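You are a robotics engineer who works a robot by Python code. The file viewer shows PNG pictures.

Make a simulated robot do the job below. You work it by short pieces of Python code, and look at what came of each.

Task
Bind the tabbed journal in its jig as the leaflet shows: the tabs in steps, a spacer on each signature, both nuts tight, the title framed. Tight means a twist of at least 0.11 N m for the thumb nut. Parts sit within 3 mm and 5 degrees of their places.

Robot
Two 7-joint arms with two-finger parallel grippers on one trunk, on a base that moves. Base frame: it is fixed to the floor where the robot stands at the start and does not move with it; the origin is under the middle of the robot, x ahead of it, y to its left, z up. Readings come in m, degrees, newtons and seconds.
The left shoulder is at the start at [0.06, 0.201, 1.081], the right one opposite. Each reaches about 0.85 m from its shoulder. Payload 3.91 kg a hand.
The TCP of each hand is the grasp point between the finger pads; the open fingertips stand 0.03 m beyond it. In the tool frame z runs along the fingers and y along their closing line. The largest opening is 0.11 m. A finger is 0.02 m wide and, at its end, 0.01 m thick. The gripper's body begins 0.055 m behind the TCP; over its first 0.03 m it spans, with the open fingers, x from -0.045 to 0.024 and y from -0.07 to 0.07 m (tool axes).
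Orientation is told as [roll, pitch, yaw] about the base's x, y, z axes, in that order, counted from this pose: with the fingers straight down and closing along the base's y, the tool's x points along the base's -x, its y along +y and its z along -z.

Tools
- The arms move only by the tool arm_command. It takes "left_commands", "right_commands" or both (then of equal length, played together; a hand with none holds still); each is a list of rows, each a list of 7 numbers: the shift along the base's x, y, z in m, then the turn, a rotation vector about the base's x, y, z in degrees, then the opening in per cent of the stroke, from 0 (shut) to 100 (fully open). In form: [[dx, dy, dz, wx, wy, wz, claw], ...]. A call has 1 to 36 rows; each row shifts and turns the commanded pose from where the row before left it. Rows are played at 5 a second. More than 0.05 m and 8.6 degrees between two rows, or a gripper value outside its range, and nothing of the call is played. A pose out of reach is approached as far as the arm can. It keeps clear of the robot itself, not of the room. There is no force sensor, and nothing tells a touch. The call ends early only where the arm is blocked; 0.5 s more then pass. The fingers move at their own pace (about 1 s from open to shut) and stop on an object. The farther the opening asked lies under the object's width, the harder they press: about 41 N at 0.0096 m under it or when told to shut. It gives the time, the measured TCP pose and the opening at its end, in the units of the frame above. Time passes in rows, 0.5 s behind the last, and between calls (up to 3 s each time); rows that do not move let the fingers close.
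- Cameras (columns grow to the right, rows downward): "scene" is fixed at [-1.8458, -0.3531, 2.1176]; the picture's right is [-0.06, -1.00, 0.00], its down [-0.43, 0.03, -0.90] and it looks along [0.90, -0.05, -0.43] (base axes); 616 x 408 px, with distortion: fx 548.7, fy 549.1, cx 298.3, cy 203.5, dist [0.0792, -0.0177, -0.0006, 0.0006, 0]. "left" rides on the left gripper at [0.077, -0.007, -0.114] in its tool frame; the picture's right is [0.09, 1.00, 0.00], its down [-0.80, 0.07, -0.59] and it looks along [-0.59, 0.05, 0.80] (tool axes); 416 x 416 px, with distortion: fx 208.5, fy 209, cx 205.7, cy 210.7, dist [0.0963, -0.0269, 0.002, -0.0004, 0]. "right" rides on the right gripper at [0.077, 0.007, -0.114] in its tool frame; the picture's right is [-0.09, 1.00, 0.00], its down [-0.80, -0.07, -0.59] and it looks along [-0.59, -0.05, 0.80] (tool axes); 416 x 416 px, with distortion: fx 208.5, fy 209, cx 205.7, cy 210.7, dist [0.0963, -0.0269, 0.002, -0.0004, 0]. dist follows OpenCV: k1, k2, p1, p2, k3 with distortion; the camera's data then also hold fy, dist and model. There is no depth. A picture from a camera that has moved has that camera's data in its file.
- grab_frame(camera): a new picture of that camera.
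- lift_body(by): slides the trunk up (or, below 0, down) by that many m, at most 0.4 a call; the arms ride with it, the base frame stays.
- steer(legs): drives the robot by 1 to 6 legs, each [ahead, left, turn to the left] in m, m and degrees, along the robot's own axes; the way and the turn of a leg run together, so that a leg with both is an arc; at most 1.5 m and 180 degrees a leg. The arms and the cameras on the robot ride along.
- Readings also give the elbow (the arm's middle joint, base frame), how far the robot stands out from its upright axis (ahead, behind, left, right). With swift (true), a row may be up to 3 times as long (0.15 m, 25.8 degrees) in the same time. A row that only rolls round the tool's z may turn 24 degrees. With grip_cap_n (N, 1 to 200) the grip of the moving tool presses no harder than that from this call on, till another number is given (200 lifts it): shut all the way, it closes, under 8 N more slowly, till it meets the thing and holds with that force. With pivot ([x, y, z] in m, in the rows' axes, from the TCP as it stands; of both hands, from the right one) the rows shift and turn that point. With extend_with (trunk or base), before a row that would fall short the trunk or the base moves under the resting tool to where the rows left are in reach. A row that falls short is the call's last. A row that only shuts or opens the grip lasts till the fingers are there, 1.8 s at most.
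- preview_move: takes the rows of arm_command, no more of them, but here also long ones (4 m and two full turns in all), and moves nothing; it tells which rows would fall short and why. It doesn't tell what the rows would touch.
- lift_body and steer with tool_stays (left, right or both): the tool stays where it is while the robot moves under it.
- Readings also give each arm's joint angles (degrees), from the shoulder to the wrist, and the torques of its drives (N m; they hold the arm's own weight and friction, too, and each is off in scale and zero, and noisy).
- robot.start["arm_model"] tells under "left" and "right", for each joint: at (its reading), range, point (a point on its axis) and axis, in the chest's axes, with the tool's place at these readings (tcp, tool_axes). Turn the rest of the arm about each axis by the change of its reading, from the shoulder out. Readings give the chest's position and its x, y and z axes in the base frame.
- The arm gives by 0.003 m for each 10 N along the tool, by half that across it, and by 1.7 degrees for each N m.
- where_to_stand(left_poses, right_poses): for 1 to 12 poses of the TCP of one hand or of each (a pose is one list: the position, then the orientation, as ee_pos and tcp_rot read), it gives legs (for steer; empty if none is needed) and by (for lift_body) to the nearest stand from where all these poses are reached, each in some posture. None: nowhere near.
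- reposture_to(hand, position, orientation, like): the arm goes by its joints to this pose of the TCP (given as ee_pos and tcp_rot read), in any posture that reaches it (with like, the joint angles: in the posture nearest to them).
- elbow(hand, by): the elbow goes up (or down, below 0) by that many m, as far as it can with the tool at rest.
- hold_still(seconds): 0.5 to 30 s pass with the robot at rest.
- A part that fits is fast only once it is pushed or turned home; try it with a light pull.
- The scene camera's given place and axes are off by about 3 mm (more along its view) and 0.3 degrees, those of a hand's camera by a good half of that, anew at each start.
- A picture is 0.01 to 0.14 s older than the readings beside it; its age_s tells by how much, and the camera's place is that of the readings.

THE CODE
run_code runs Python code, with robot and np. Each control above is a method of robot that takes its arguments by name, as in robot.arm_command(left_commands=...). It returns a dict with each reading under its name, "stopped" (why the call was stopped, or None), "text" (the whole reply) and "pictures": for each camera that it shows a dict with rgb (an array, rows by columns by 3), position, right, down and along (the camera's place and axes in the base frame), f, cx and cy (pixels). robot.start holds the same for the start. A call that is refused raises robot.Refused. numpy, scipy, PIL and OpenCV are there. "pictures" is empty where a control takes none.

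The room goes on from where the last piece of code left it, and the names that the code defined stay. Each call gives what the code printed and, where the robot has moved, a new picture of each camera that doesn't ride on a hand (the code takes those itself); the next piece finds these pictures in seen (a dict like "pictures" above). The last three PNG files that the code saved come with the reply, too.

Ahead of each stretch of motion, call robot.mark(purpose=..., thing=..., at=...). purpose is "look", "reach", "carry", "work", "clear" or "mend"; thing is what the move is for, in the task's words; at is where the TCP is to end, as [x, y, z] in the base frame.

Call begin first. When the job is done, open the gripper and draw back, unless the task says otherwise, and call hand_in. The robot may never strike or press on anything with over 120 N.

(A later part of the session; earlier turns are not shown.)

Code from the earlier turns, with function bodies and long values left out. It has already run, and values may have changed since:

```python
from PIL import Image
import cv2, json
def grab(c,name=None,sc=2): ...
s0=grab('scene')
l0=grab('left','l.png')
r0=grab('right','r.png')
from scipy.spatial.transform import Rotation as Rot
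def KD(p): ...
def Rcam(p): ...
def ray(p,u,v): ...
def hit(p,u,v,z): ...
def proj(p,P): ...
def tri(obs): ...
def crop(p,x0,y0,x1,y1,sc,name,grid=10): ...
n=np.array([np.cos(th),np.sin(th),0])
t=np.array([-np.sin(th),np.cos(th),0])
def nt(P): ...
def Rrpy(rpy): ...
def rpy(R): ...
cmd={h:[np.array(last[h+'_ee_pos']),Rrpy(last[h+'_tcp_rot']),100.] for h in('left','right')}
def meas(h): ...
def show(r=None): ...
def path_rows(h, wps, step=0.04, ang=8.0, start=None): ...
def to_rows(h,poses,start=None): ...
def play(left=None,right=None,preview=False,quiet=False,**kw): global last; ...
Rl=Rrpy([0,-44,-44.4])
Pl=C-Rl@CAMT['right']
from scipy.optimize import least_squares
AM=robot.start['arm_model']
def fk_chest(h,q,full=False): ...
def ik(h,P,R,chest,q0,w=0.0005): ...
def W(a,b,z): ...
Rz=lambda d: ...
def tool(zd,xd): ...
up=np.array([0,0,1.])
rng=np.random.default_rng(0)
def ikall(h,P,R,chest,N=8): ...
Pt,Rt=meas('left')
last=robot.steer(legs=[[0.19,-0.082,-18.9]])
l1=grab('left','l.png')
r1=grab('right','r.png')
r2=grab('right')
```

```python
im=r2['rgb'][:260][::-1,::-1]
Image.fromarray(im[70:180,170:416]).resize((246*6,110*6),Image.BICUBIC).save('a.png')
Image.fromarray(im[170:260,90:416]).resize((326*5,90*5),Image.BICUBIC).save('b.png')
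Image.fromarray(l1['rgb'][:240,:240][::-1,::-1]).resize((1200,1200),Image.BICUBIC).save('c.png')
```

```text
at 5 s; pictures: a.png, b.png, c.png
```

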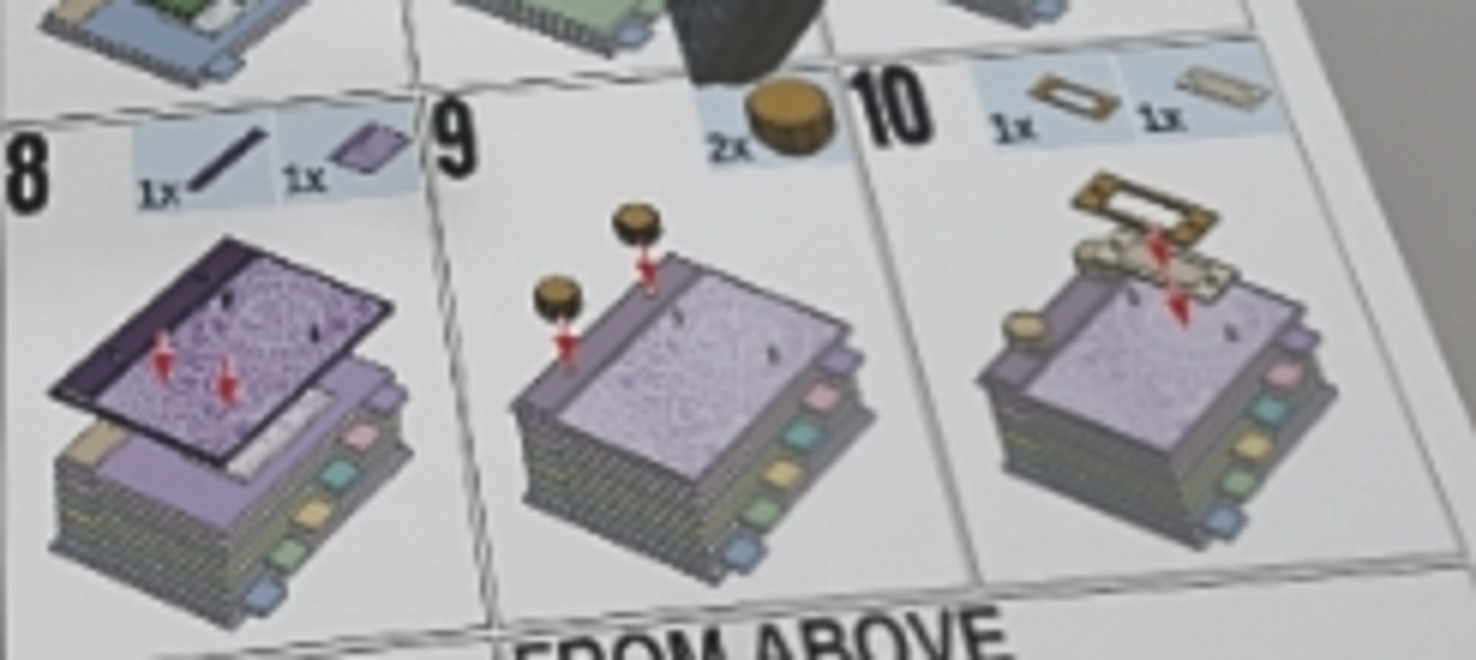

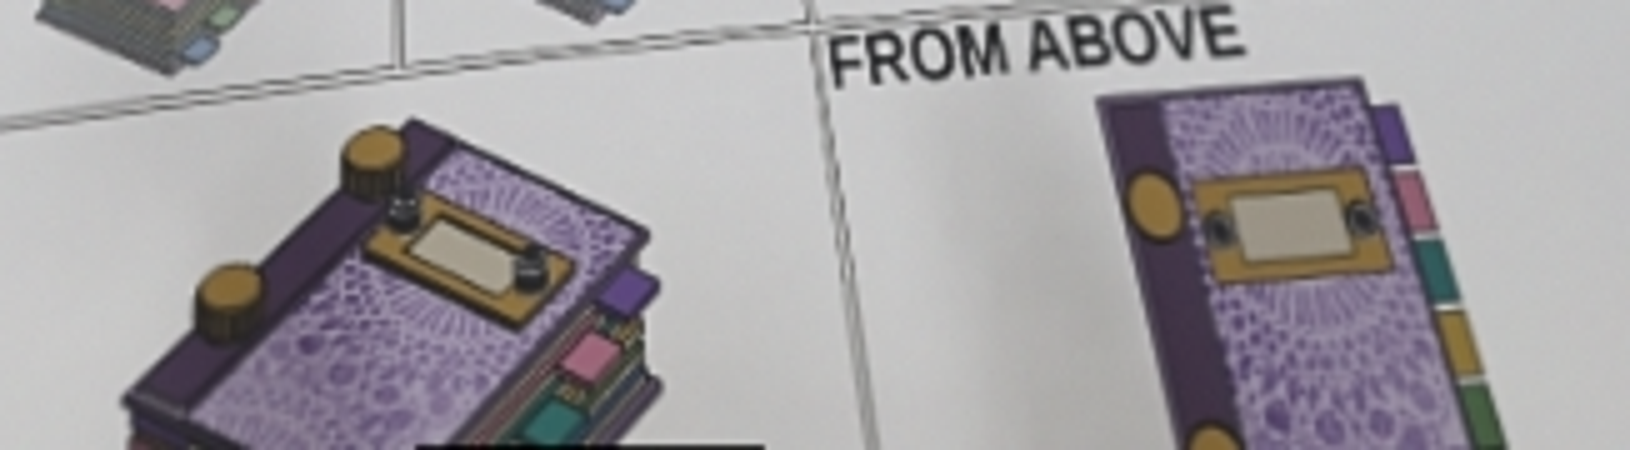

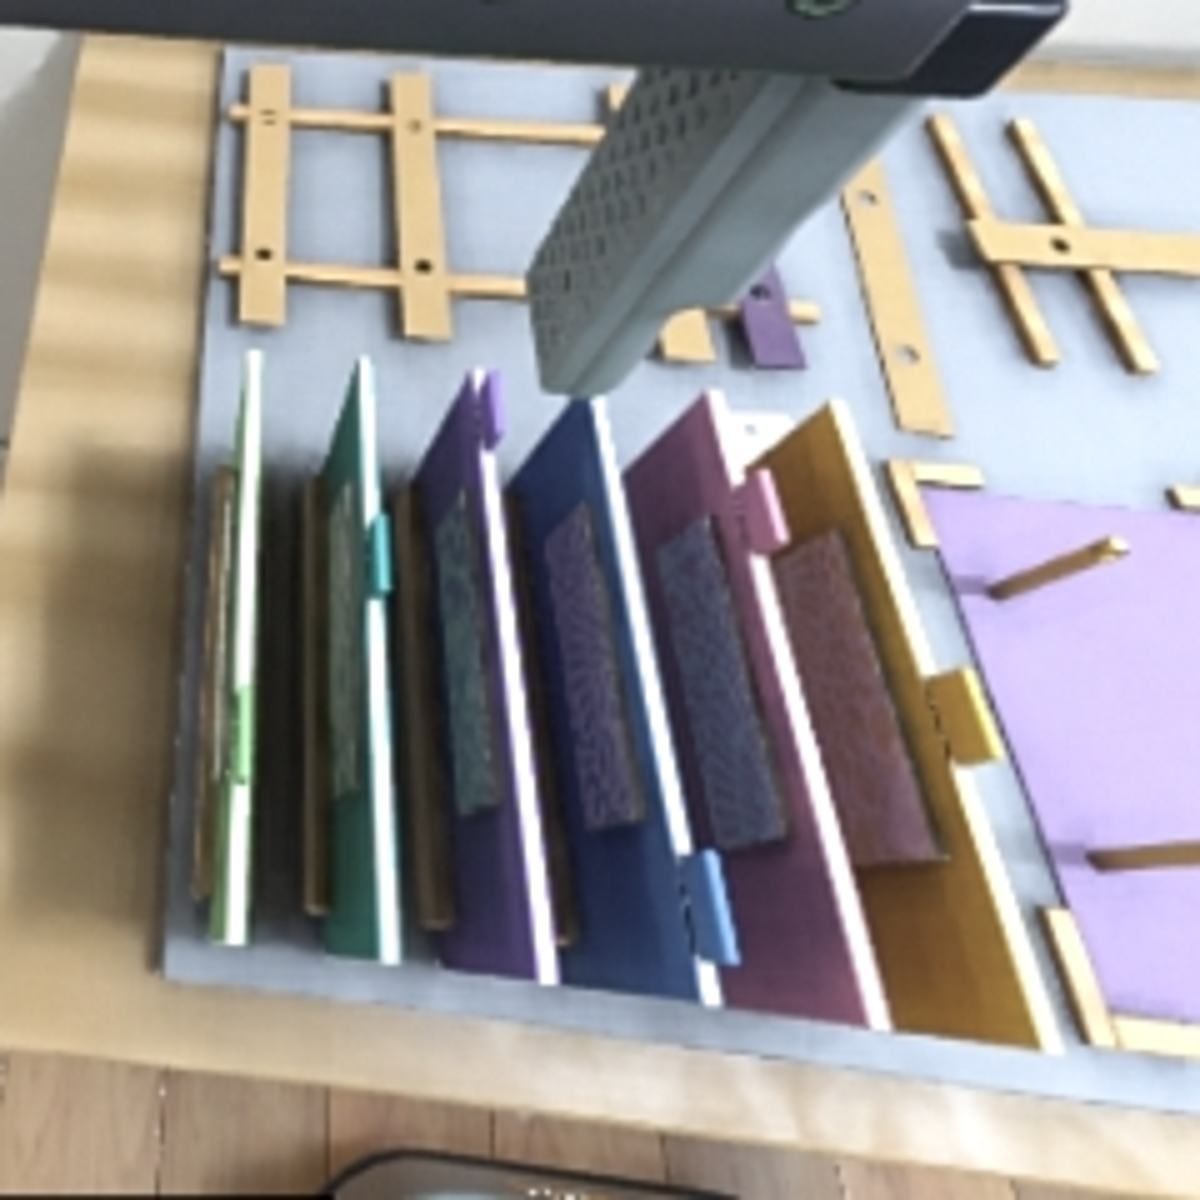

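```python
crop(l1,0,10,220,180,6,'a.png')
crop(r1,220,70,416,250,7,'b.png')
crop(l1,0,140,220,240,6,'c.png')
```

```text
at 5 s; pictures: a.png, b.png, c.png
```

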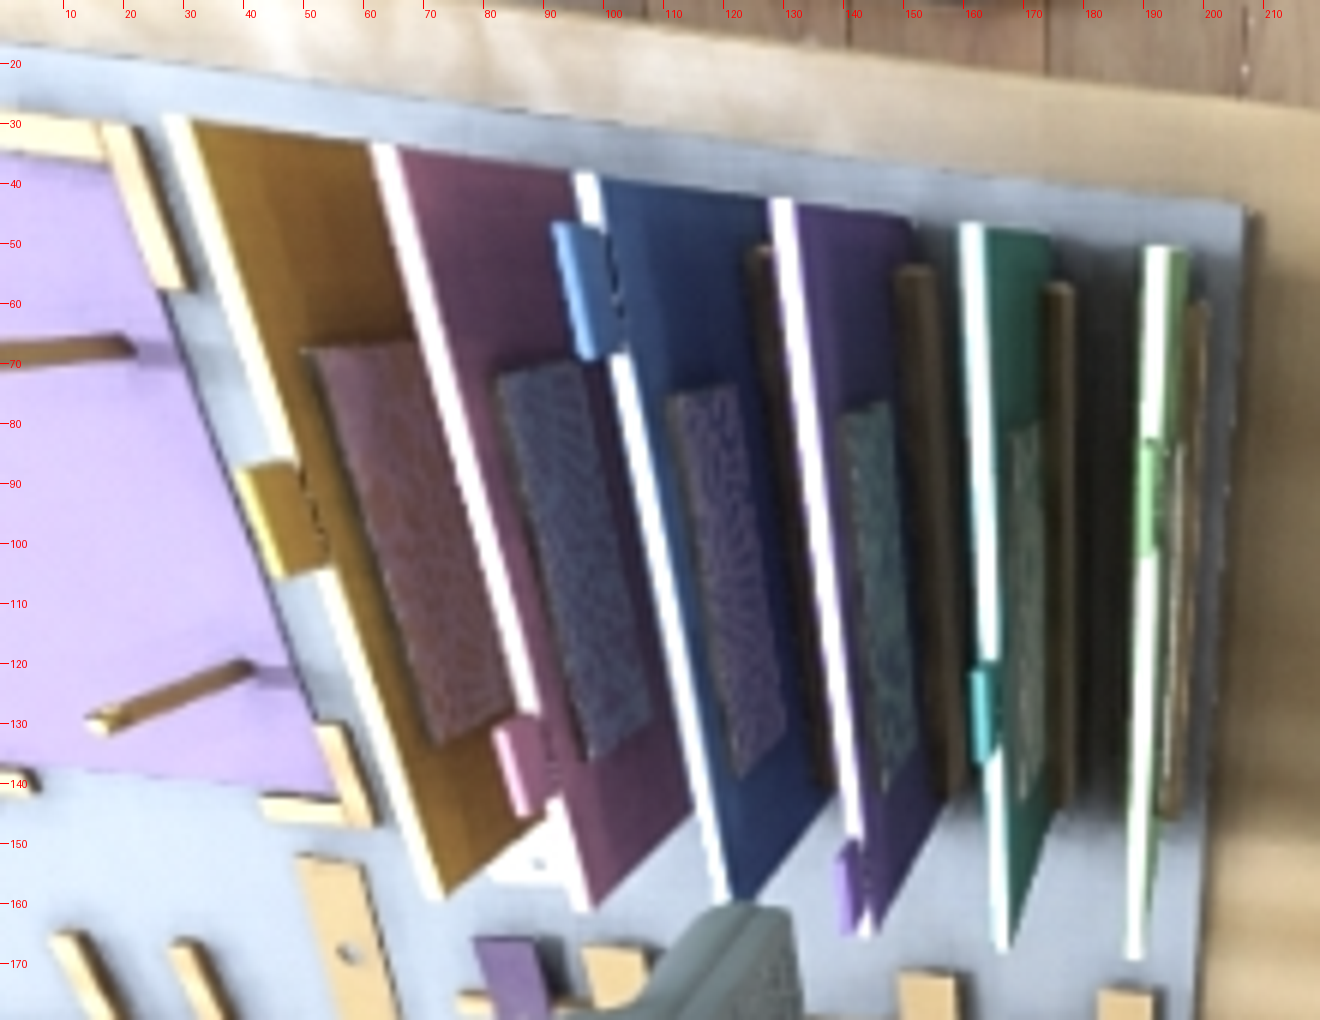

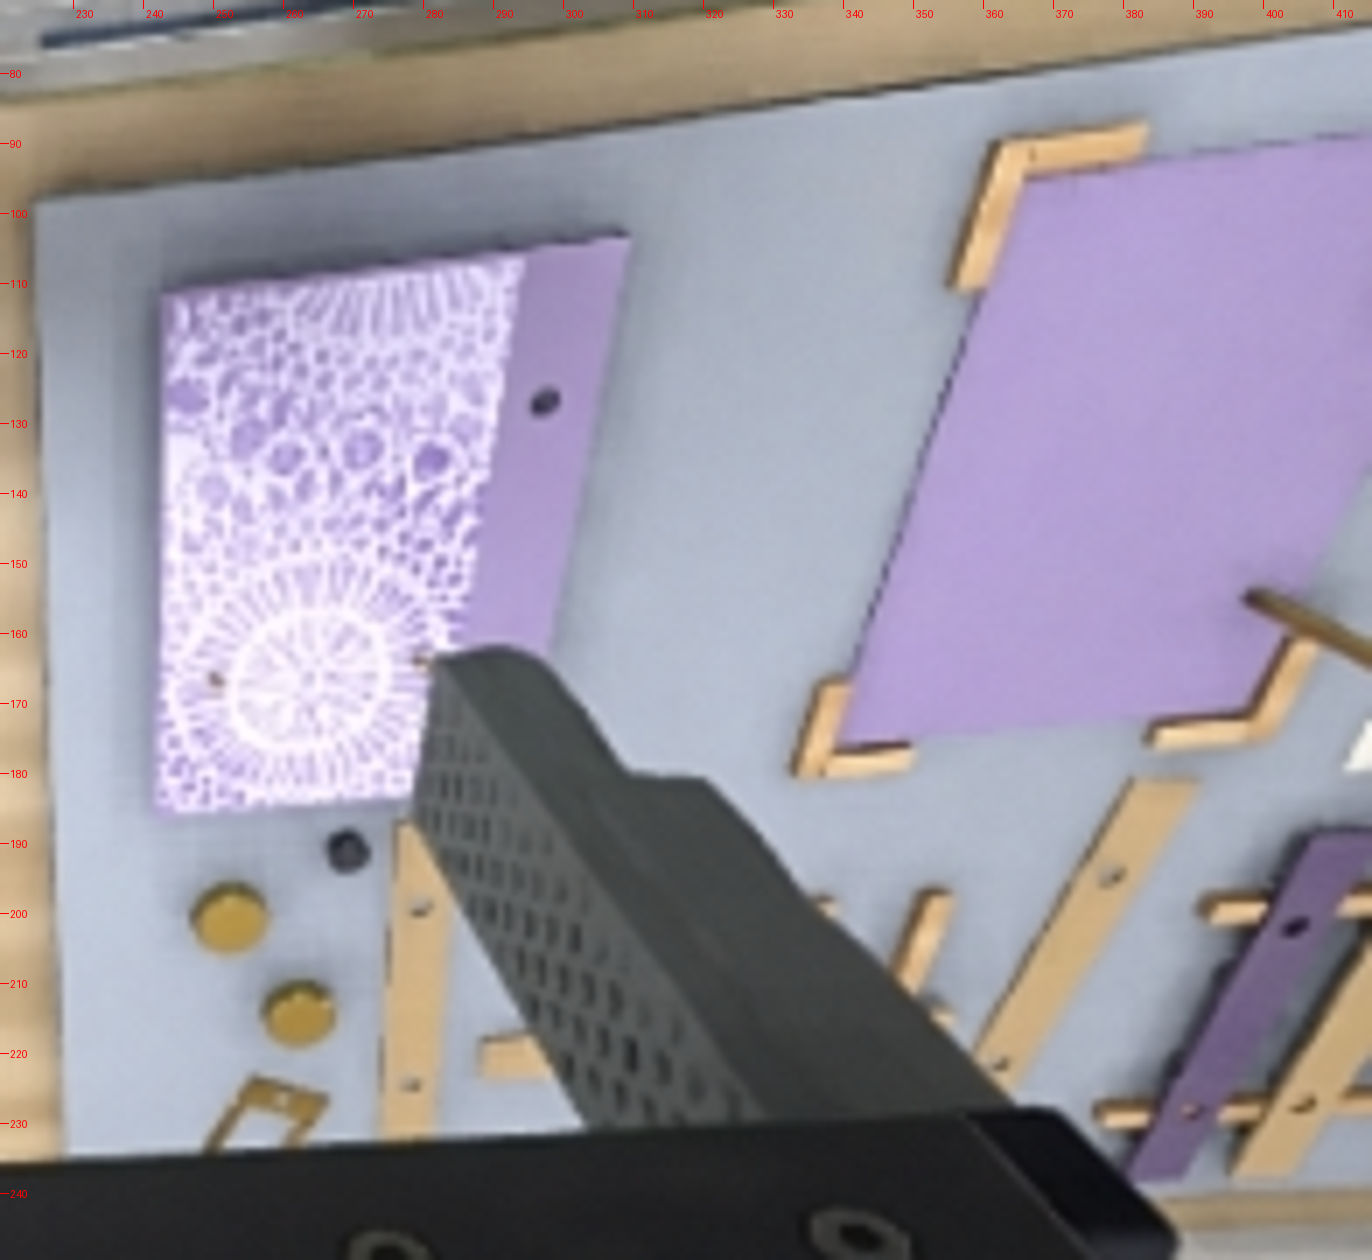

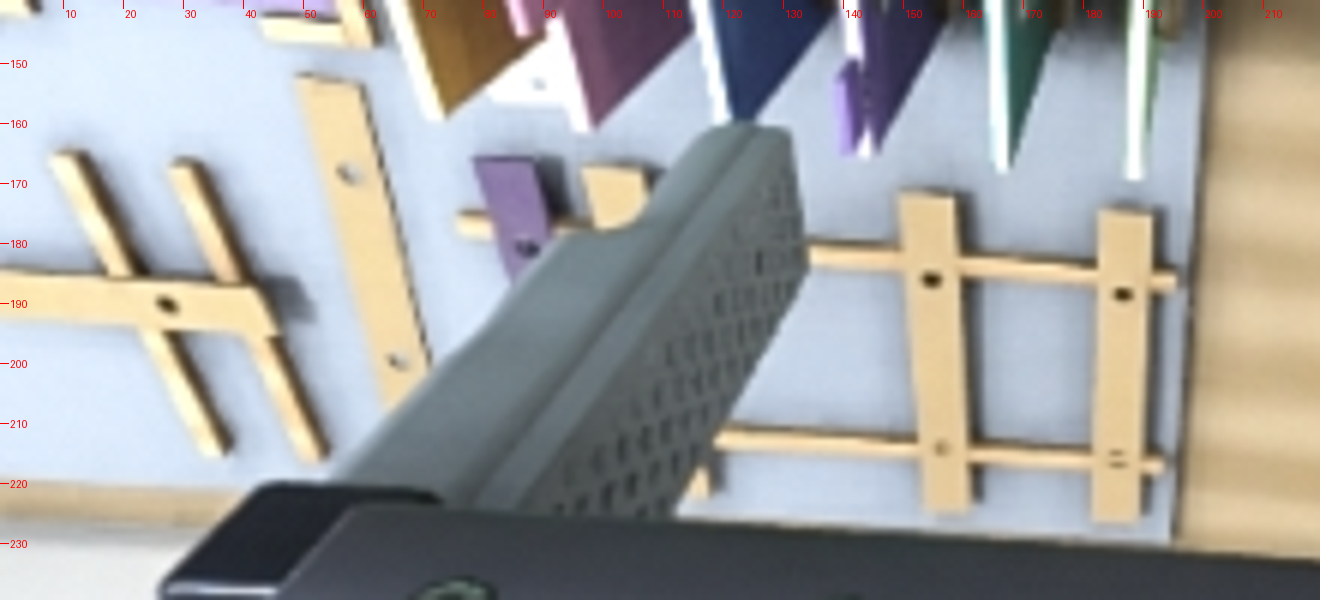

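```python
def T(name,obs):
    X,e=tri(obs); print(name,nt(X),e); return X
T('sp hole1',[(l1,57.7,168.2),(r1,378.3,194.8)])
T('sp hole2',[(l1,66,199.5),(r1,362.5,221.5)])
T('strip hole',[(l1,87.2,180.7),(r1,404.5,201.8)])
T('post2 base',[(l1,39.5,120.8),(r1,398.5,154.5),(r0,257,222)])
T('cov hole1',[(r0,183.3,180.8),(r1,297.3,126.8)])
T('cov pin',[(r0,143,199.6),(r1,250.3,166.5)])
T('mat FR',[(r0,123.2,137.5),(r1,224.5,98.3)])
T('nut1',[(r0,144.5,227.5),(r1,252.3,201.2)])
T('post1 top/base',[(r0,269.5,198),(l1,20.5,67.3)])
T('purple top front corner',[(l0,3.5,196.5),(l1,130,42.5),(r0,397,228)])
T('teal top front corner',[(l0,28.7,203.5),(l1,161.5,46.5)])
T('green top front corner',[(l0,52.3,209.5),(l1,192,50.5)])
for nm,(u,v) in dict(cFR=(242.5,111.5),cFL=(309.5,103),cBR=(241.5,186)).items(): print(nm,nt(hit(r1,u,v,0.843)))
for nm,(u,v) in dict(jFR=(366,95),jBR=(339.5,176),jBL=(397,171)).items(): print(nm,nt(hit(r1,u,v,0.83)))
```

```text
sp hole1 [ 0.7751 -0.022   0.8289] [array([ 0.  , -0.01]), array([-0.  ,  0.01])]
sp hole2 [ 0.8549 -0.0292  0.8288] [array([ 0.06, -0.3 ]), array([0.01, 0.29])]
strip hole [0.7953 0.0348 0.8362] [array([ 0.02, -0.16]), array([-0.01,  0.16])]
post2 base [ 0.6796 -0.0217  0.829 ] [array([-0.12, -0.63]), array([-0.76,  0.17]), array([0.28, 0.42])]
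cov hole1 [ 0.5973 -0.2327  0.8409] [array([0.09, 0.25]), array([-0.17, -0.27])]
cov pin [ 0.6675 -0.316   0.8424] [array([0.04, 0.11]), array([-0.07, -0.11])]
mat FR [ 0.5388 -0.365   0.8252] [array([0.16, 0.31]), array([-0.2 , -0.31])]
nut1 [ 0.7592 -0.3075  0.8377] [array([0.09, 0.31]), array([-0.19, -0.3 ])]
post1 top/base [ 0.601  -0.021   0.8274] [array([ 0.22, -0.32]), array([-0.09,  0.6 ])]
purple top front corner [0.5506 0.1864 0.935 ] [array([ 0.2 , -0.27]), array([-0.53,  1.91]), array([ 1.  , -0.41])]
teal top front corner [0.5486 0.2239 0.9375] [array([-0.03, -0.02]), array([0.04, 0.03])]
green top front corner [0.5487 0.2592 0.9361] [array([0.11, 0.06]), array([-0.14, -0.1 ])]
cFR [ 0.5603 -0.3344  0.843 ]
cFL [ 0.5598 -0.2197  0.843 ]
cBR [ 0.7128 -0.3338  0.843 ]
jFR [ 0.5615 -0.122   0.83  ]
jBR [ 0.7163 -0.1204  0.83  ]
jBL [ 0.7164 -0.0084  0.83  ]
at 5 s; pictures: none, as the robot has not moved
```

```python
for zz in (0.88,0.92):
    print([hit(s0,u,v,zz).round(3) for u,v in ((116,301),(240,298),(241,277),(124,277))])
print('shelf edge',[nt(hit(l1,u,v,0.823)) for u,v in ((258,32.5),(150,21),(60,11))],[nt(hit(r1,u,v,0.823)) for u,v in ((230,83.5),(100,98),(400,62))])
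def prev(h,wps):
    P,R,c=cmd[h]; rows=[]
    for P2,R2 in wps:
        rows.append([float(x) for x in list(P2-P)+list(Rot.from_matrix(R2@R.T).as_rotvec(degrees=True))]+[20.]);P,R=P2,R2
    return robot.preview_move(**{h+'_commands':rows})['text']
for d in (0,0.05,0.1,0.15):
    o=d*n
    print('---- back by',d)
    print(prev('right',[(W(.6,-.35,1.05)+o,tool(n-up,-up)),(W(.52,.15,.91)+o,tool(n,-up)),(W(.52,.26,.91)+o,tool(n,-up)),(W(.54,.26,.96)+o,tool(n,-up)),(W(.55,-.065,.93)+o,tool(n,t)),(W(.55,-.065,.85)+o,tool(n,t)),(W(.52,-.065,.85)+o,tool(n,t))]))
    print('L',prev('left',[(W(.52,.15,.91)+o,tool(n,-up)),(W(.52,.26,.91)+o,tool(n,-up)),(W(.54,.26,.96)+o,tool(n,-up)),(W(.55,-.065,.93)+o,tool(n,t)),(W(.55,-.065,.85)+o,tool(n,t)),(W(.52,-.065,.85)+o,tool(n,t))]))
```

```text
[array([-0.072,  0.234,  0.88 ]), array([-0.084, -0.233,  0.88 ]), array([ 0.062, -0.232,  0.88 ]), array([0.093, 0.241, 0.88 ])]
[array([-0.129,  0.215,  0.92 ]), array([-0.141, -0.237,  0.92 ]), array([ 0.   , -0.236,  0.92 ]), array([0.03 , 0.222, 0.92 ])]
shelf edge [array([0.5202, 0.354 , 0.823 ]), array([0.5217, 0.1899, 0.823 ]), array([0.5249, 0.0618, 0.823 ])] [array([ 0.5184, -0.3543,  0.823 ]), array([ 0.5214, -0.5878,  0.823 ]), array([ 0.5208, -0.082 ,  0.823 ])]
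---- back by 0
right hand would fall short: row 2, 3, 4, 5, 6, 7 (row 2: joint 4 at its end (1 is at the shoulder); short by 0.382 m and 33.0 degrees; the last pose is in reach with the trunk moved by -0.15 m; with extend_with the robot looks for a place from which the rows are in reach)
L left hand would fall short: row 1, 2, 3, 4, 5, 6 (row 1: joint 4 at its end (1 is at the shoulder); short by 0.119 m and 38.0 degrees; the last pose is in reach with the trunk moved by -0.15 m; with extend_with the robot looks for a place from which the rows are in reach)
---- back by 0.05
right hand would fall short: row 2, 3, 4, 5, 6, 7 (row 2: the arm would meet the robot's body; short by 0.081 m and 7.0 degrees; the last pose is in reach with the trunk moved by -0.15 m; with extend_with the robot looks for a place from which the rows are in reach)
L left hand would fall short: row 1, 2, 4, 5, 6 (row 1: joint 4 at its end (1 is at the shoulder); short by 0.091 m and 31.0 degrees; the last pose is in reach with the trunk moved by -0.15 m; with extend_with the robot looks for a place from which the rows are in reach)
---- back by 0.1
right hand would fall short: row 2, 3, 7 (row 2: the arm would meet the robot's body; short by 0.034 m and 3.0 degrees; the last pose is in reach with the trunk moved by 0.05 m; with extend_with the robot looks for a place from which the rows are in reach)
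L left hand would fall short: row 1, 2, 6 (row 1: the arm would meet the robot's body; short by 0.014 m and 5.0 degrees; the last pose is in reach with the trunk moved by 0.05 m; with extend_with the robot looks for a place from which the rows are in reach)
---- back by 0.15
every row is in reach
L every row is in reach
at 5 s; pictures: scene
```

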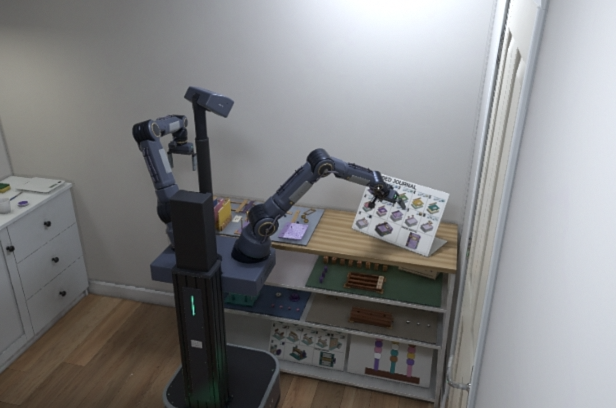

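```python
import re
def seq(o): return [(W(.52,.15,.91)+o,tool(n,-up)),(W(.52,.26,.91)+o,tool(n,-up)),(W(.55,.26,.96)+o,tool(n,-up)),(W(.55,-.065,.92)+o,tool(n,t)),(W(.55,-.065,.85)+o,tool(n,t)),(W(.52,-.065,.85)+o,tool(n,t)),(W(.52,.075,.91)+o,tool(n,-up))]
for dz in (0.06,-0.08,-0.15,-0.22):
  for d in (0,0.04,0.08,0.12):
    o=d*n-dz*up
    a=prev('right',[(W(.6,-.35,1.05)+o,tool(n-up,-up)),(W(.6,-.2,1.0)+o,tool(n,-up))]+seq(o)); b=prev('left',[(W(.62,.25,1.0)+o,tool(n,-up))]+seq(o))
    print(dz,d,'R:',a[:110].replace('right hand would fall short',''),'| L:',b[:110].replace('left hand would fall short',''))
```

```text
0.06 0 R: : row 2, 3, 4, 5, 6, 7, 8, 9 (row 2: joint 4 at its end (1 is at the shoulder); sho | L: : row 2, 3, 5, 6, 7, 8 (row 2: the arm would meet the robot's body; short by 0.122 m
0.06 0.04 R: : row 3, 4, 5, 6, 7, 8, 9 (row 3: the arm would meet the robot's body; short by 0.3 | L: : row 2, 3, 5, 6, 7, 8 (row 2: the arm would meet the robot's body; short by 0.098 m
0.06 0.08 R: : row 3, 4, 5, 9 (row 3: the arm would meet the robot's body; short by 0.132 m and  | L: : row 2, 3, 4, 7, 8 (row 2: the arm would meet the robot's body; short by 0.046 m an
0.06 0.12 R: every row is in reach | L: every row is in reach
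-0.08 0 R: : row 2, 3, 4, 5, 6, 7, 8, 9 (row 2: joint 4 at its end (1 is at the shoulder); sho | L: : row 2, 3, 4, 5, 6, 7, 8 (row 2: joint 4 at its end (1 is at the shoulder); short b
-0.08 0.04 R: : row 3, 4, 5, 6, 7, 8, 9 (row 3: the arm would meet the other arm; short by 0.063  | L: : row 2, 3, 5, 6, 7, 8 (row 2: joint 4 at its end (1 is at the shoulder); short by 0
-0.08 0.08 R: : row 3, 4, 5, 6, 7, 8, 9 (row 3: the arm would meet the robot's body; short by 0.0 | L: : row 7, 8 (row 7: the arm would meet the robot's body; short by 0.025 m and 0.0 deg
-0.08 0.12 R: every row is in reach | L: every row is in reach
-0.15 0 R: : row 3, 4, 5, 6, 9 (row 3: the arm would meet the other arm; short by 0.101 m and  | L: : row 2, 3, 4, 5, 6, 7, 8 (row 2: joint 4 at its end (1 is at the shoulder); short b
-0.15 0.04 R: : row 3, 4, 5 (row 3: the arm would meet the other arm; short by 0.029 m and 0.0 de | L: : row 2, 3, 4, 5, 6, 7, 8 (row 2: joint 4 at its end (1 is at the shoulder); short b
-0.15 0.08 R: every row is in reach | L: : row 2, 3 (row 2: joint 4 at its end (1 is at the shoulder); short by 0.035 m and 0
-0.15 0.12 R: every row is in reach | L: every row is in reach
-0.22 0 R: : row 3, 4, 5, 6, 9 (row 3: the arm would meet the other arm; short by 0.077 m and  | L: : row 2, 3, 4, 5, 6, 7, 8 (row 2: joint 4 at its end (1 is at the shoulder); short b
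-0.22 0.04 R: : row 3, 4, 5, 6 (row 3: the arm would meet the other arm; short by 0.016 m and 0.0 | L: : row 2, 3, 5, 8 (row 2: joint 4 at its end (1 is at the shoulder); short by 0.06 m 
-0.22 0.08 R: every row is in reach | L: : row 2, 3 (row 2: joint 4 at its end (1 is at the shoulder); short by 0.017 m and 0
-0.22 0.12 R: every row is in reach | L: every row is in reach
at 5 s; pictures: scene
```

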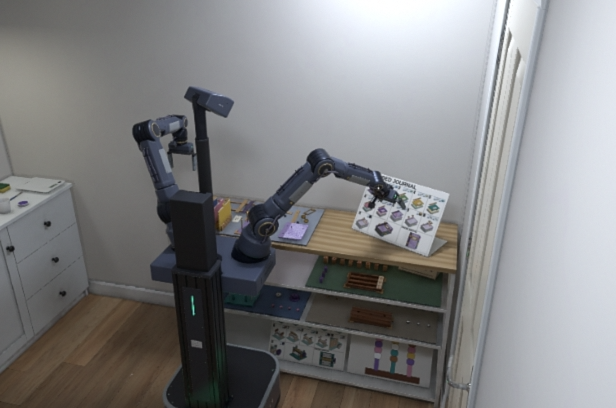

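```python
D=tool(-up,-n)
views=[]
def snap(h,name=None,sc=3,rot=True):
    r=robot.grab_frame(camera=h); p=r['pictures'][h]; p['hand']=h
    p['P']=np.array(r.get(h+'_ee_pos',last[h+'_ee_pos'])); p['R']=Rrpy(r.get(h+'_tcp_rot',last[h+'_tcp_rot']))
    views.append(p)
    if name: crop(p,0,0,416,250,sc,name,grid=20)
    return p
robot.mark(purpose='reach',thing='spacer',at=W(.85,-.11,.87).round(3).tolist())
play(right=path_rows('right',[(W(.70,-.29,.98),D,None)],step=0.045))
r3=snap('right','a.png')
play(right=path_rows('right',[(W(.71,-.11,.98),D,None)],step=0.045))
r4=snap('right','b.png')
print(robot.grab_frame(camera='right').keys())
```

```text
t 7.7 stopped None
left [0.6807 0.0676 1.141 ] [0.0, 0.1, -18.8] open 0.1102 err mm [-0.5  1.2 -0.4] deg [-0.03 -0.09 -0.  ] 
   q [1.8, 9.0, -3.7, 88.1, -19.6, 81.5, -2.8] tq [-2.6, -9.34, 2.83, -6.63, -0.03, 0.0, 0.05]
right [ 0.5672 -0.4983  0.9817] [0.1, -0.1, -18.8] open 0.1099 err mm [-2.9  0.8  1.7] deg [ 0.06 -0.13 -0.1 ] 
   q [-4.3, 31.8, -5.6, 92.3, -20.4, 57.4, 10.7] tq [-4.46, -12.34, 1.99, -5.28, 0.1, 0.13, 0.04]
t 9.2 stopped None
left [0.681  0.0681 1.1408] [0.0, 0.1, -18.8] open 0.1102 err mm [-0.2  1.7 -0.6] deg [-0.03 -0.09 -0.  ] 
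   q [1.8, 9.0, -3.7, 88.1, -19.6, 81.5, -2.8] tq [-2.35, -9.63, 2.41, -6.28, 0.07, 0.04, 0.05]
right [ 0.6357 -0.3283  0.9812] [-0.2, 0.0, -19.0] open 0.1099 err mm [-1.6  3.5  1.2] deg [-0.19  0.06 -0.3 ] 
   q [-23.1, 43.8, -3.0, 84.7, -19.4, 60.3, 31.7] tq [-4.87, -14.23, 2.25, -5.21, 0.13, 0.05, 0.03]
dict_keys(['stopped', 'text', 'taken', 'pictures'])
at 9 s; pictures: scene, a.png, b.png
```

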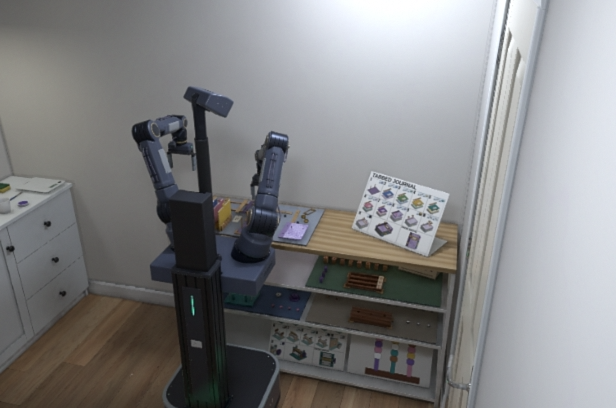

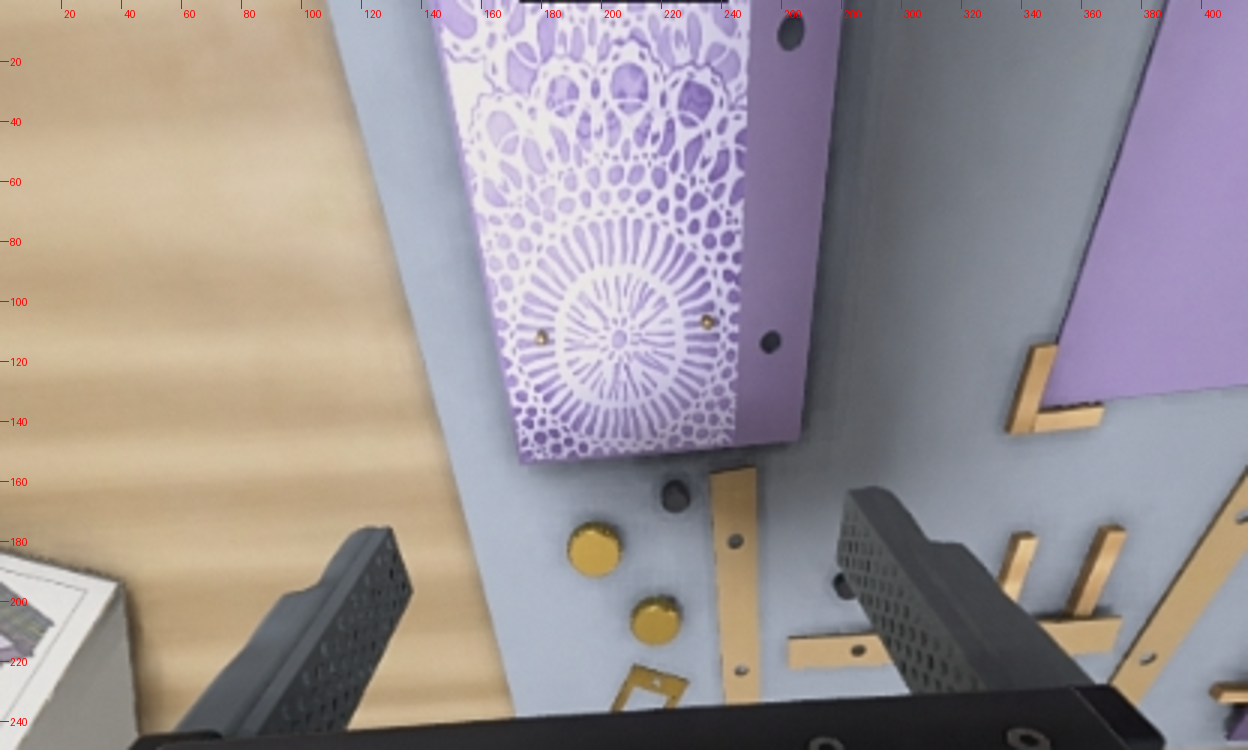

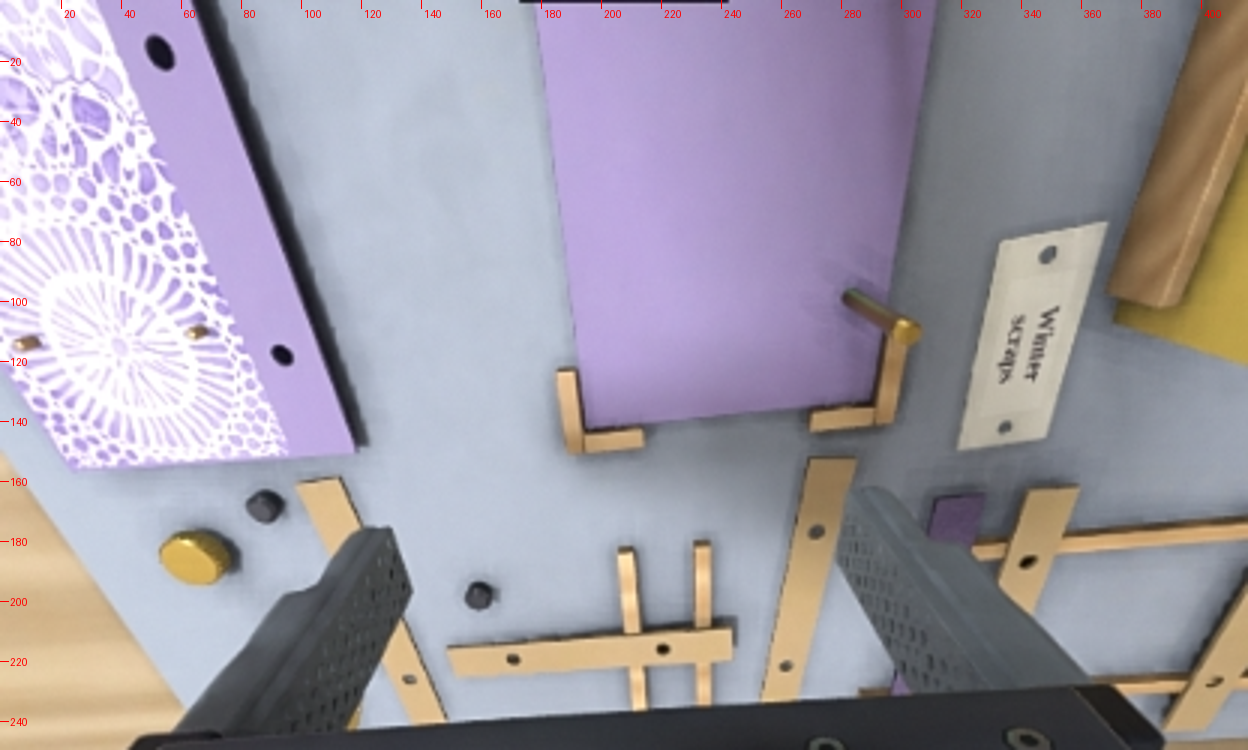

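```python
r=robot.grab_frame(camera='right'); print(r['text'],r['taken'])
for p in (r3,r4): print(p['R'].T@(p['position']-p['P']), (Rcam(p)@p['R']).round(4))
def blob(p,u,v,r=5,sign=None,verbose=False):
    # centre of a small spot against its surround
    im=p['rgb'].astype(float)
    for it in range(4):
        ys,xs=np.mgrid[int(round(v))-r-2:int(round(v))+r+3,int(round(u))-r-2:int(round(u))+r+3]
        ys=ys.clip(0,415);xs=xs.clip(0,415)
        w=im[ys,xs]; d=np.hypot(xs-u,ys-v)
        bg=np.median(w[(d>r-0.7)&(d<r+0.7)],axis=0)
        df=np.linalg.norm(w-bg,axis=2); m=np.percentile(df[d<r*0.6],70)
        k=np.clip((df/m-0.25)/0.5,0,1)*(d<r)
        u,v=(k*xs).sum()/k.sum(),(k*ys).sum()/k.sum()
    if verbose: print('blob',round(u,2),round(v,2),'diam',round(2*np.sqrt(k.sum()/np.pi),2))
    return u,v
def Bo(p,u,v,r=4): return (p,)+blob(p,u,v,r)
T('cov h1',[Bo(r0,183.3,180.8),Bo(r1,297.3,126.8),Bo(r3,263,10,8),Bo(r4,53,17,8)])
T('cov h2',[Bo(r0,177.7,209),Bo(r3,256.3,113.5,6),Bo(r4,93.6,117.7,6)])
T('S5 h1',[Bo(r3,285.5,216.3),Bo(r4,170.5,219.3)])
T('S5 h2',[Bo(l1,27.3,190,3),Bo(r4,220.3,216)])
T('S4 h1',[Bo(l1,57.7,168.2,3),Bo(r1,378.3,194.8,3),Bo(r4,271.7,177)])
T('S4 h2',[Bo(l1,66,199.5,3),Bo(r1,362.5,221.5,3),Bo(r3,382,219),Bo(r4,261.5,221.5)])
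T('S6 h1',[Bo(r1,279.7,199.2,3),Bo(r3,244.7,180)])
T('S6 h2',[Bo(r1,278.3,224.5,3),Bo(r3,246.3,223),Bo(r4,136,226)])
T('S3 h1',[Bo(r4,342,186.7)]+[Bo(r3,0,0)][:0]+[(r1,)+tuple(proj(r1,hit(r4,342,186.7,.836))[0])])
blob(r3,263,10,8,verbose=True);blob(r4,271.7,177,4,verbose=True)
crop(r4,260,60,380,160,10,'a.png'); crop(r4,140,170,300,240,8,'b.png');crop(l1,0,110,60,145,16,'c.png',5)
```

```text
taken 
[ 0.0765  0.0076 -0.1126] [[-0.0866  0.9962  0.0014]
 [-0.8022 -0.0689 -0.5931]
 [-0.5907 -0.0525  0.8051]]
[ 0.0767  0.0055 -0.1135] [[-0.0861  0.9963  0.0002]
 [-0.8012 -0.0691 -0.5943]
 [-0.5921 -0.0513  0.8042]]
cov h1 [ 0.5989 -0.2317  0.8391] [array([0.35, 0.32]), array([-0.23,  0.14]), array([-0.91, -0.54]), array([ 0.13, -0.45])]
cov h2 [ 0.6791 -0.2319  0.8388] [array([0.23, 0.34]), array([-0.89, -0.23]), array([ 0.17, -0.35])]
S5 h1 [ 0.8332 -0.1764  0.8354] [array([0.01, 0.2 ]), array([-0. , -0.2])]
S5 h2 [ 0.8324 -0.097   0.8369] [array([-0.03,  0.14]), array([ 0. , -0.2])]
S4 h1 [ 0.7755 -0.0223  0.8297] [array([-0.02, -0.26]), array([-0.12,  0.24]), array([ 0.17, -0.  ])]
S4 h2 [ 0.8572 -0.0305  0.8296] [array([-0.23,  0.14]), array([ 0.66, -0.94]), array([-1.5,  0.7]), array([0.37, 0.55])]
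S6 h1 [ 0.7686 -0.2392  0.8258] [array([ 0.05, -0.08]), array([-0.08,  0.14])]
S6 h2 [ 0.8443 -0.2359  0.8323] [array([0.15, 0.13]), array([-0.27, -0.04]), array([ 0.06, -0.17])]
S3 h1 [0.7972 0.0718 0.8354] [array([ 0.01, -0.02]), array([-0.01,  0.01])]
blob 263.28 10.19 diam 10.58
blob 271.78 176.88 diam 5.19
at 9 s; pictures: a.png, b.png, c.png
```

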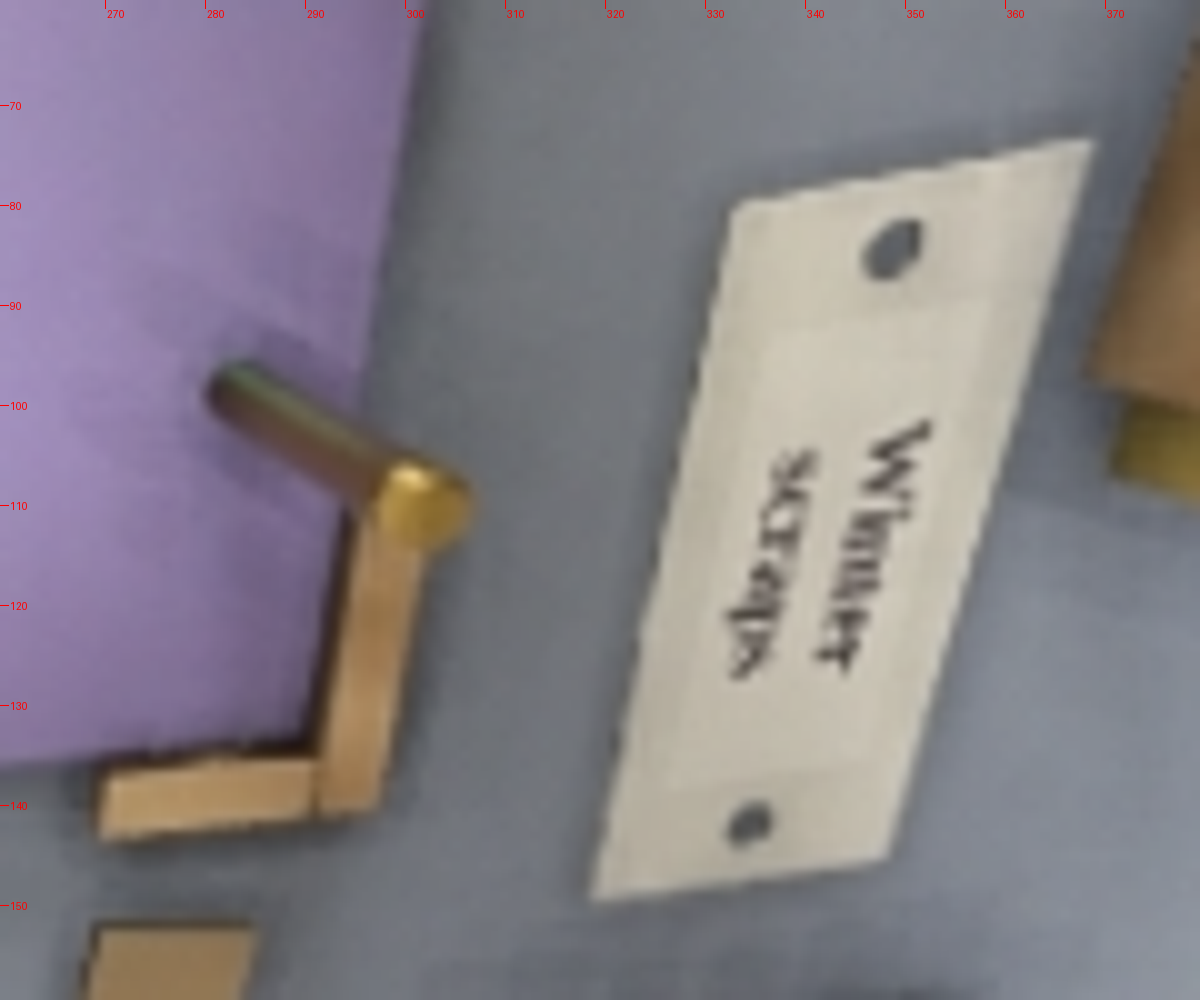

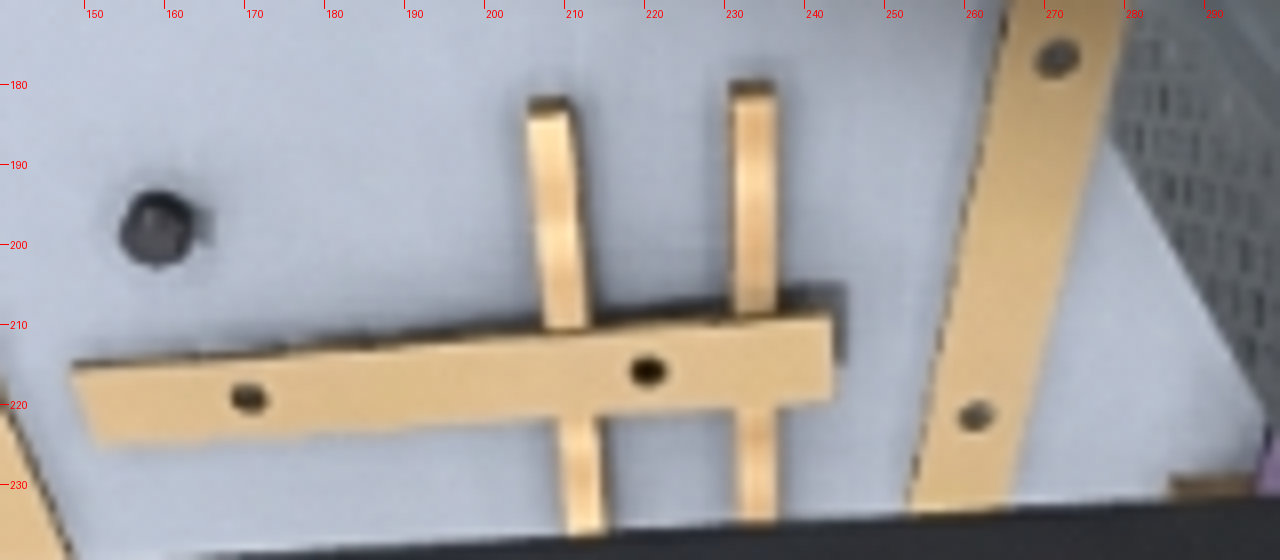

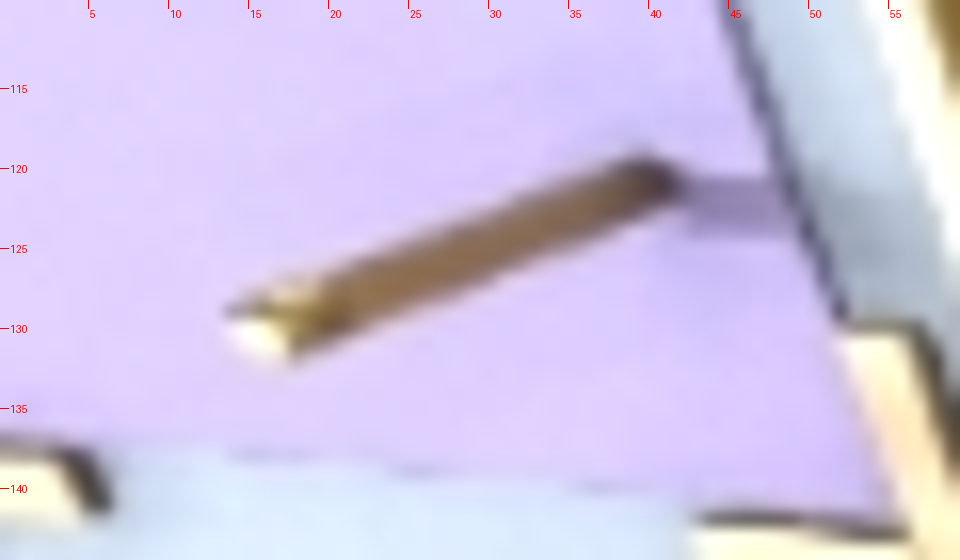

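```python
from PIL import ImageDraw
def ortho(p,n0,n1,t0,t1,z,res=0.0002,name=None,grid=0.01,marks=()):
    ns=np.arange(n1,n0,-res); ts=np.arange(t1,t0,-res)
    NN,TT=np.meshgrid(ns,ts,indexing='ij')
    Z=z(NN,TT) if callable(z) else np.full_like(NN,z)
    P=NN[...,None]*n+TT[...,None]*t+Z[...,None]*up
    K,Dd=KD(p); c=(P-np.array(p['position']))@Rcam(p).T
    x=c[...,0]/c[...,2];y=c[...,1]/c[...,2];r2=x*x+y*y
    k=1+Dd[0]*r2+Dd[1]*r2*r2
    xd=x*k+2*Dd[2]*x*y+Dd[3]*(r2+2*x*x); yd=y*k+Dd[2]*(r2+2*y*y)+2*Dd[3]*x*y
    u=K[0,0]*xd+K[0,2];v=K[1,1]*yd+K[1,2]; u[(r2>2.6)|(c[...,2]<0)]=-10
    img=cv2.remap(p['rgb'],u.astype('f4'),v.astype('f4'),cv2.INTER_CUBIC)
    if name:
        im=Image.fromarray(img); d=ImageDraw.Draw(im)
        for a in np.arange(np.ceil(n0/grid)*grid,n1,grid):
            Y=(n1-a)/res; d.line([(0,Y),(10,Y)],fill=(255,0,0)); d.text((12,Y-5),'%.0f'%(a*1000),fill=(255,0,0))
        for a in np.arange(np.ceil(t0/grid)*grid,t1,grid):
            X=(t1-a)/res; d.line([(X,0),(X,10)],fill=(255,0,0)); d.text((X-8,12),'%.0f'%(a*1000),fill=(255,0,0))
        for m in marks:
            X=(t1-m[1])/res;Y=(n1-m[0])/res; rr=(m[2] if len(m)>2 else 0.0005)/res
            d.ellipse([X-rr,Y-rr,X+rr,Y+rr],outline=(0,255,0))
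        im.save(name)
    return img
T('post2 tip',[(l1,14.6,130.2),(r4,302.8,111)])
T('post2 base',[(l1,39.5,120.8),(r1,398.5,154.5),(r4,283.2,98.8)])
ortho(r4,.72,.90,-.24,.0,0.834,name='a.png')
ortho(r3,.58,.80,-.35,-.2,0.840,name='b.png')
ortho(r4,.62,.80,-.13,.09,0.828,name='c.png')
```

```text
post2 tip [ 0.68   -0.0214  0.8923] [array([-0.01, -0.03]), array([-0.  ,  0.07])]
post2 base [ 0.6799 -0.0208  0.83  ] [array([ 0.14, -0.26]), array([0.03, 0.46]), array([-0.28, -0.38])]
at 9 s; pictures: a.png, b.png, c.png
```

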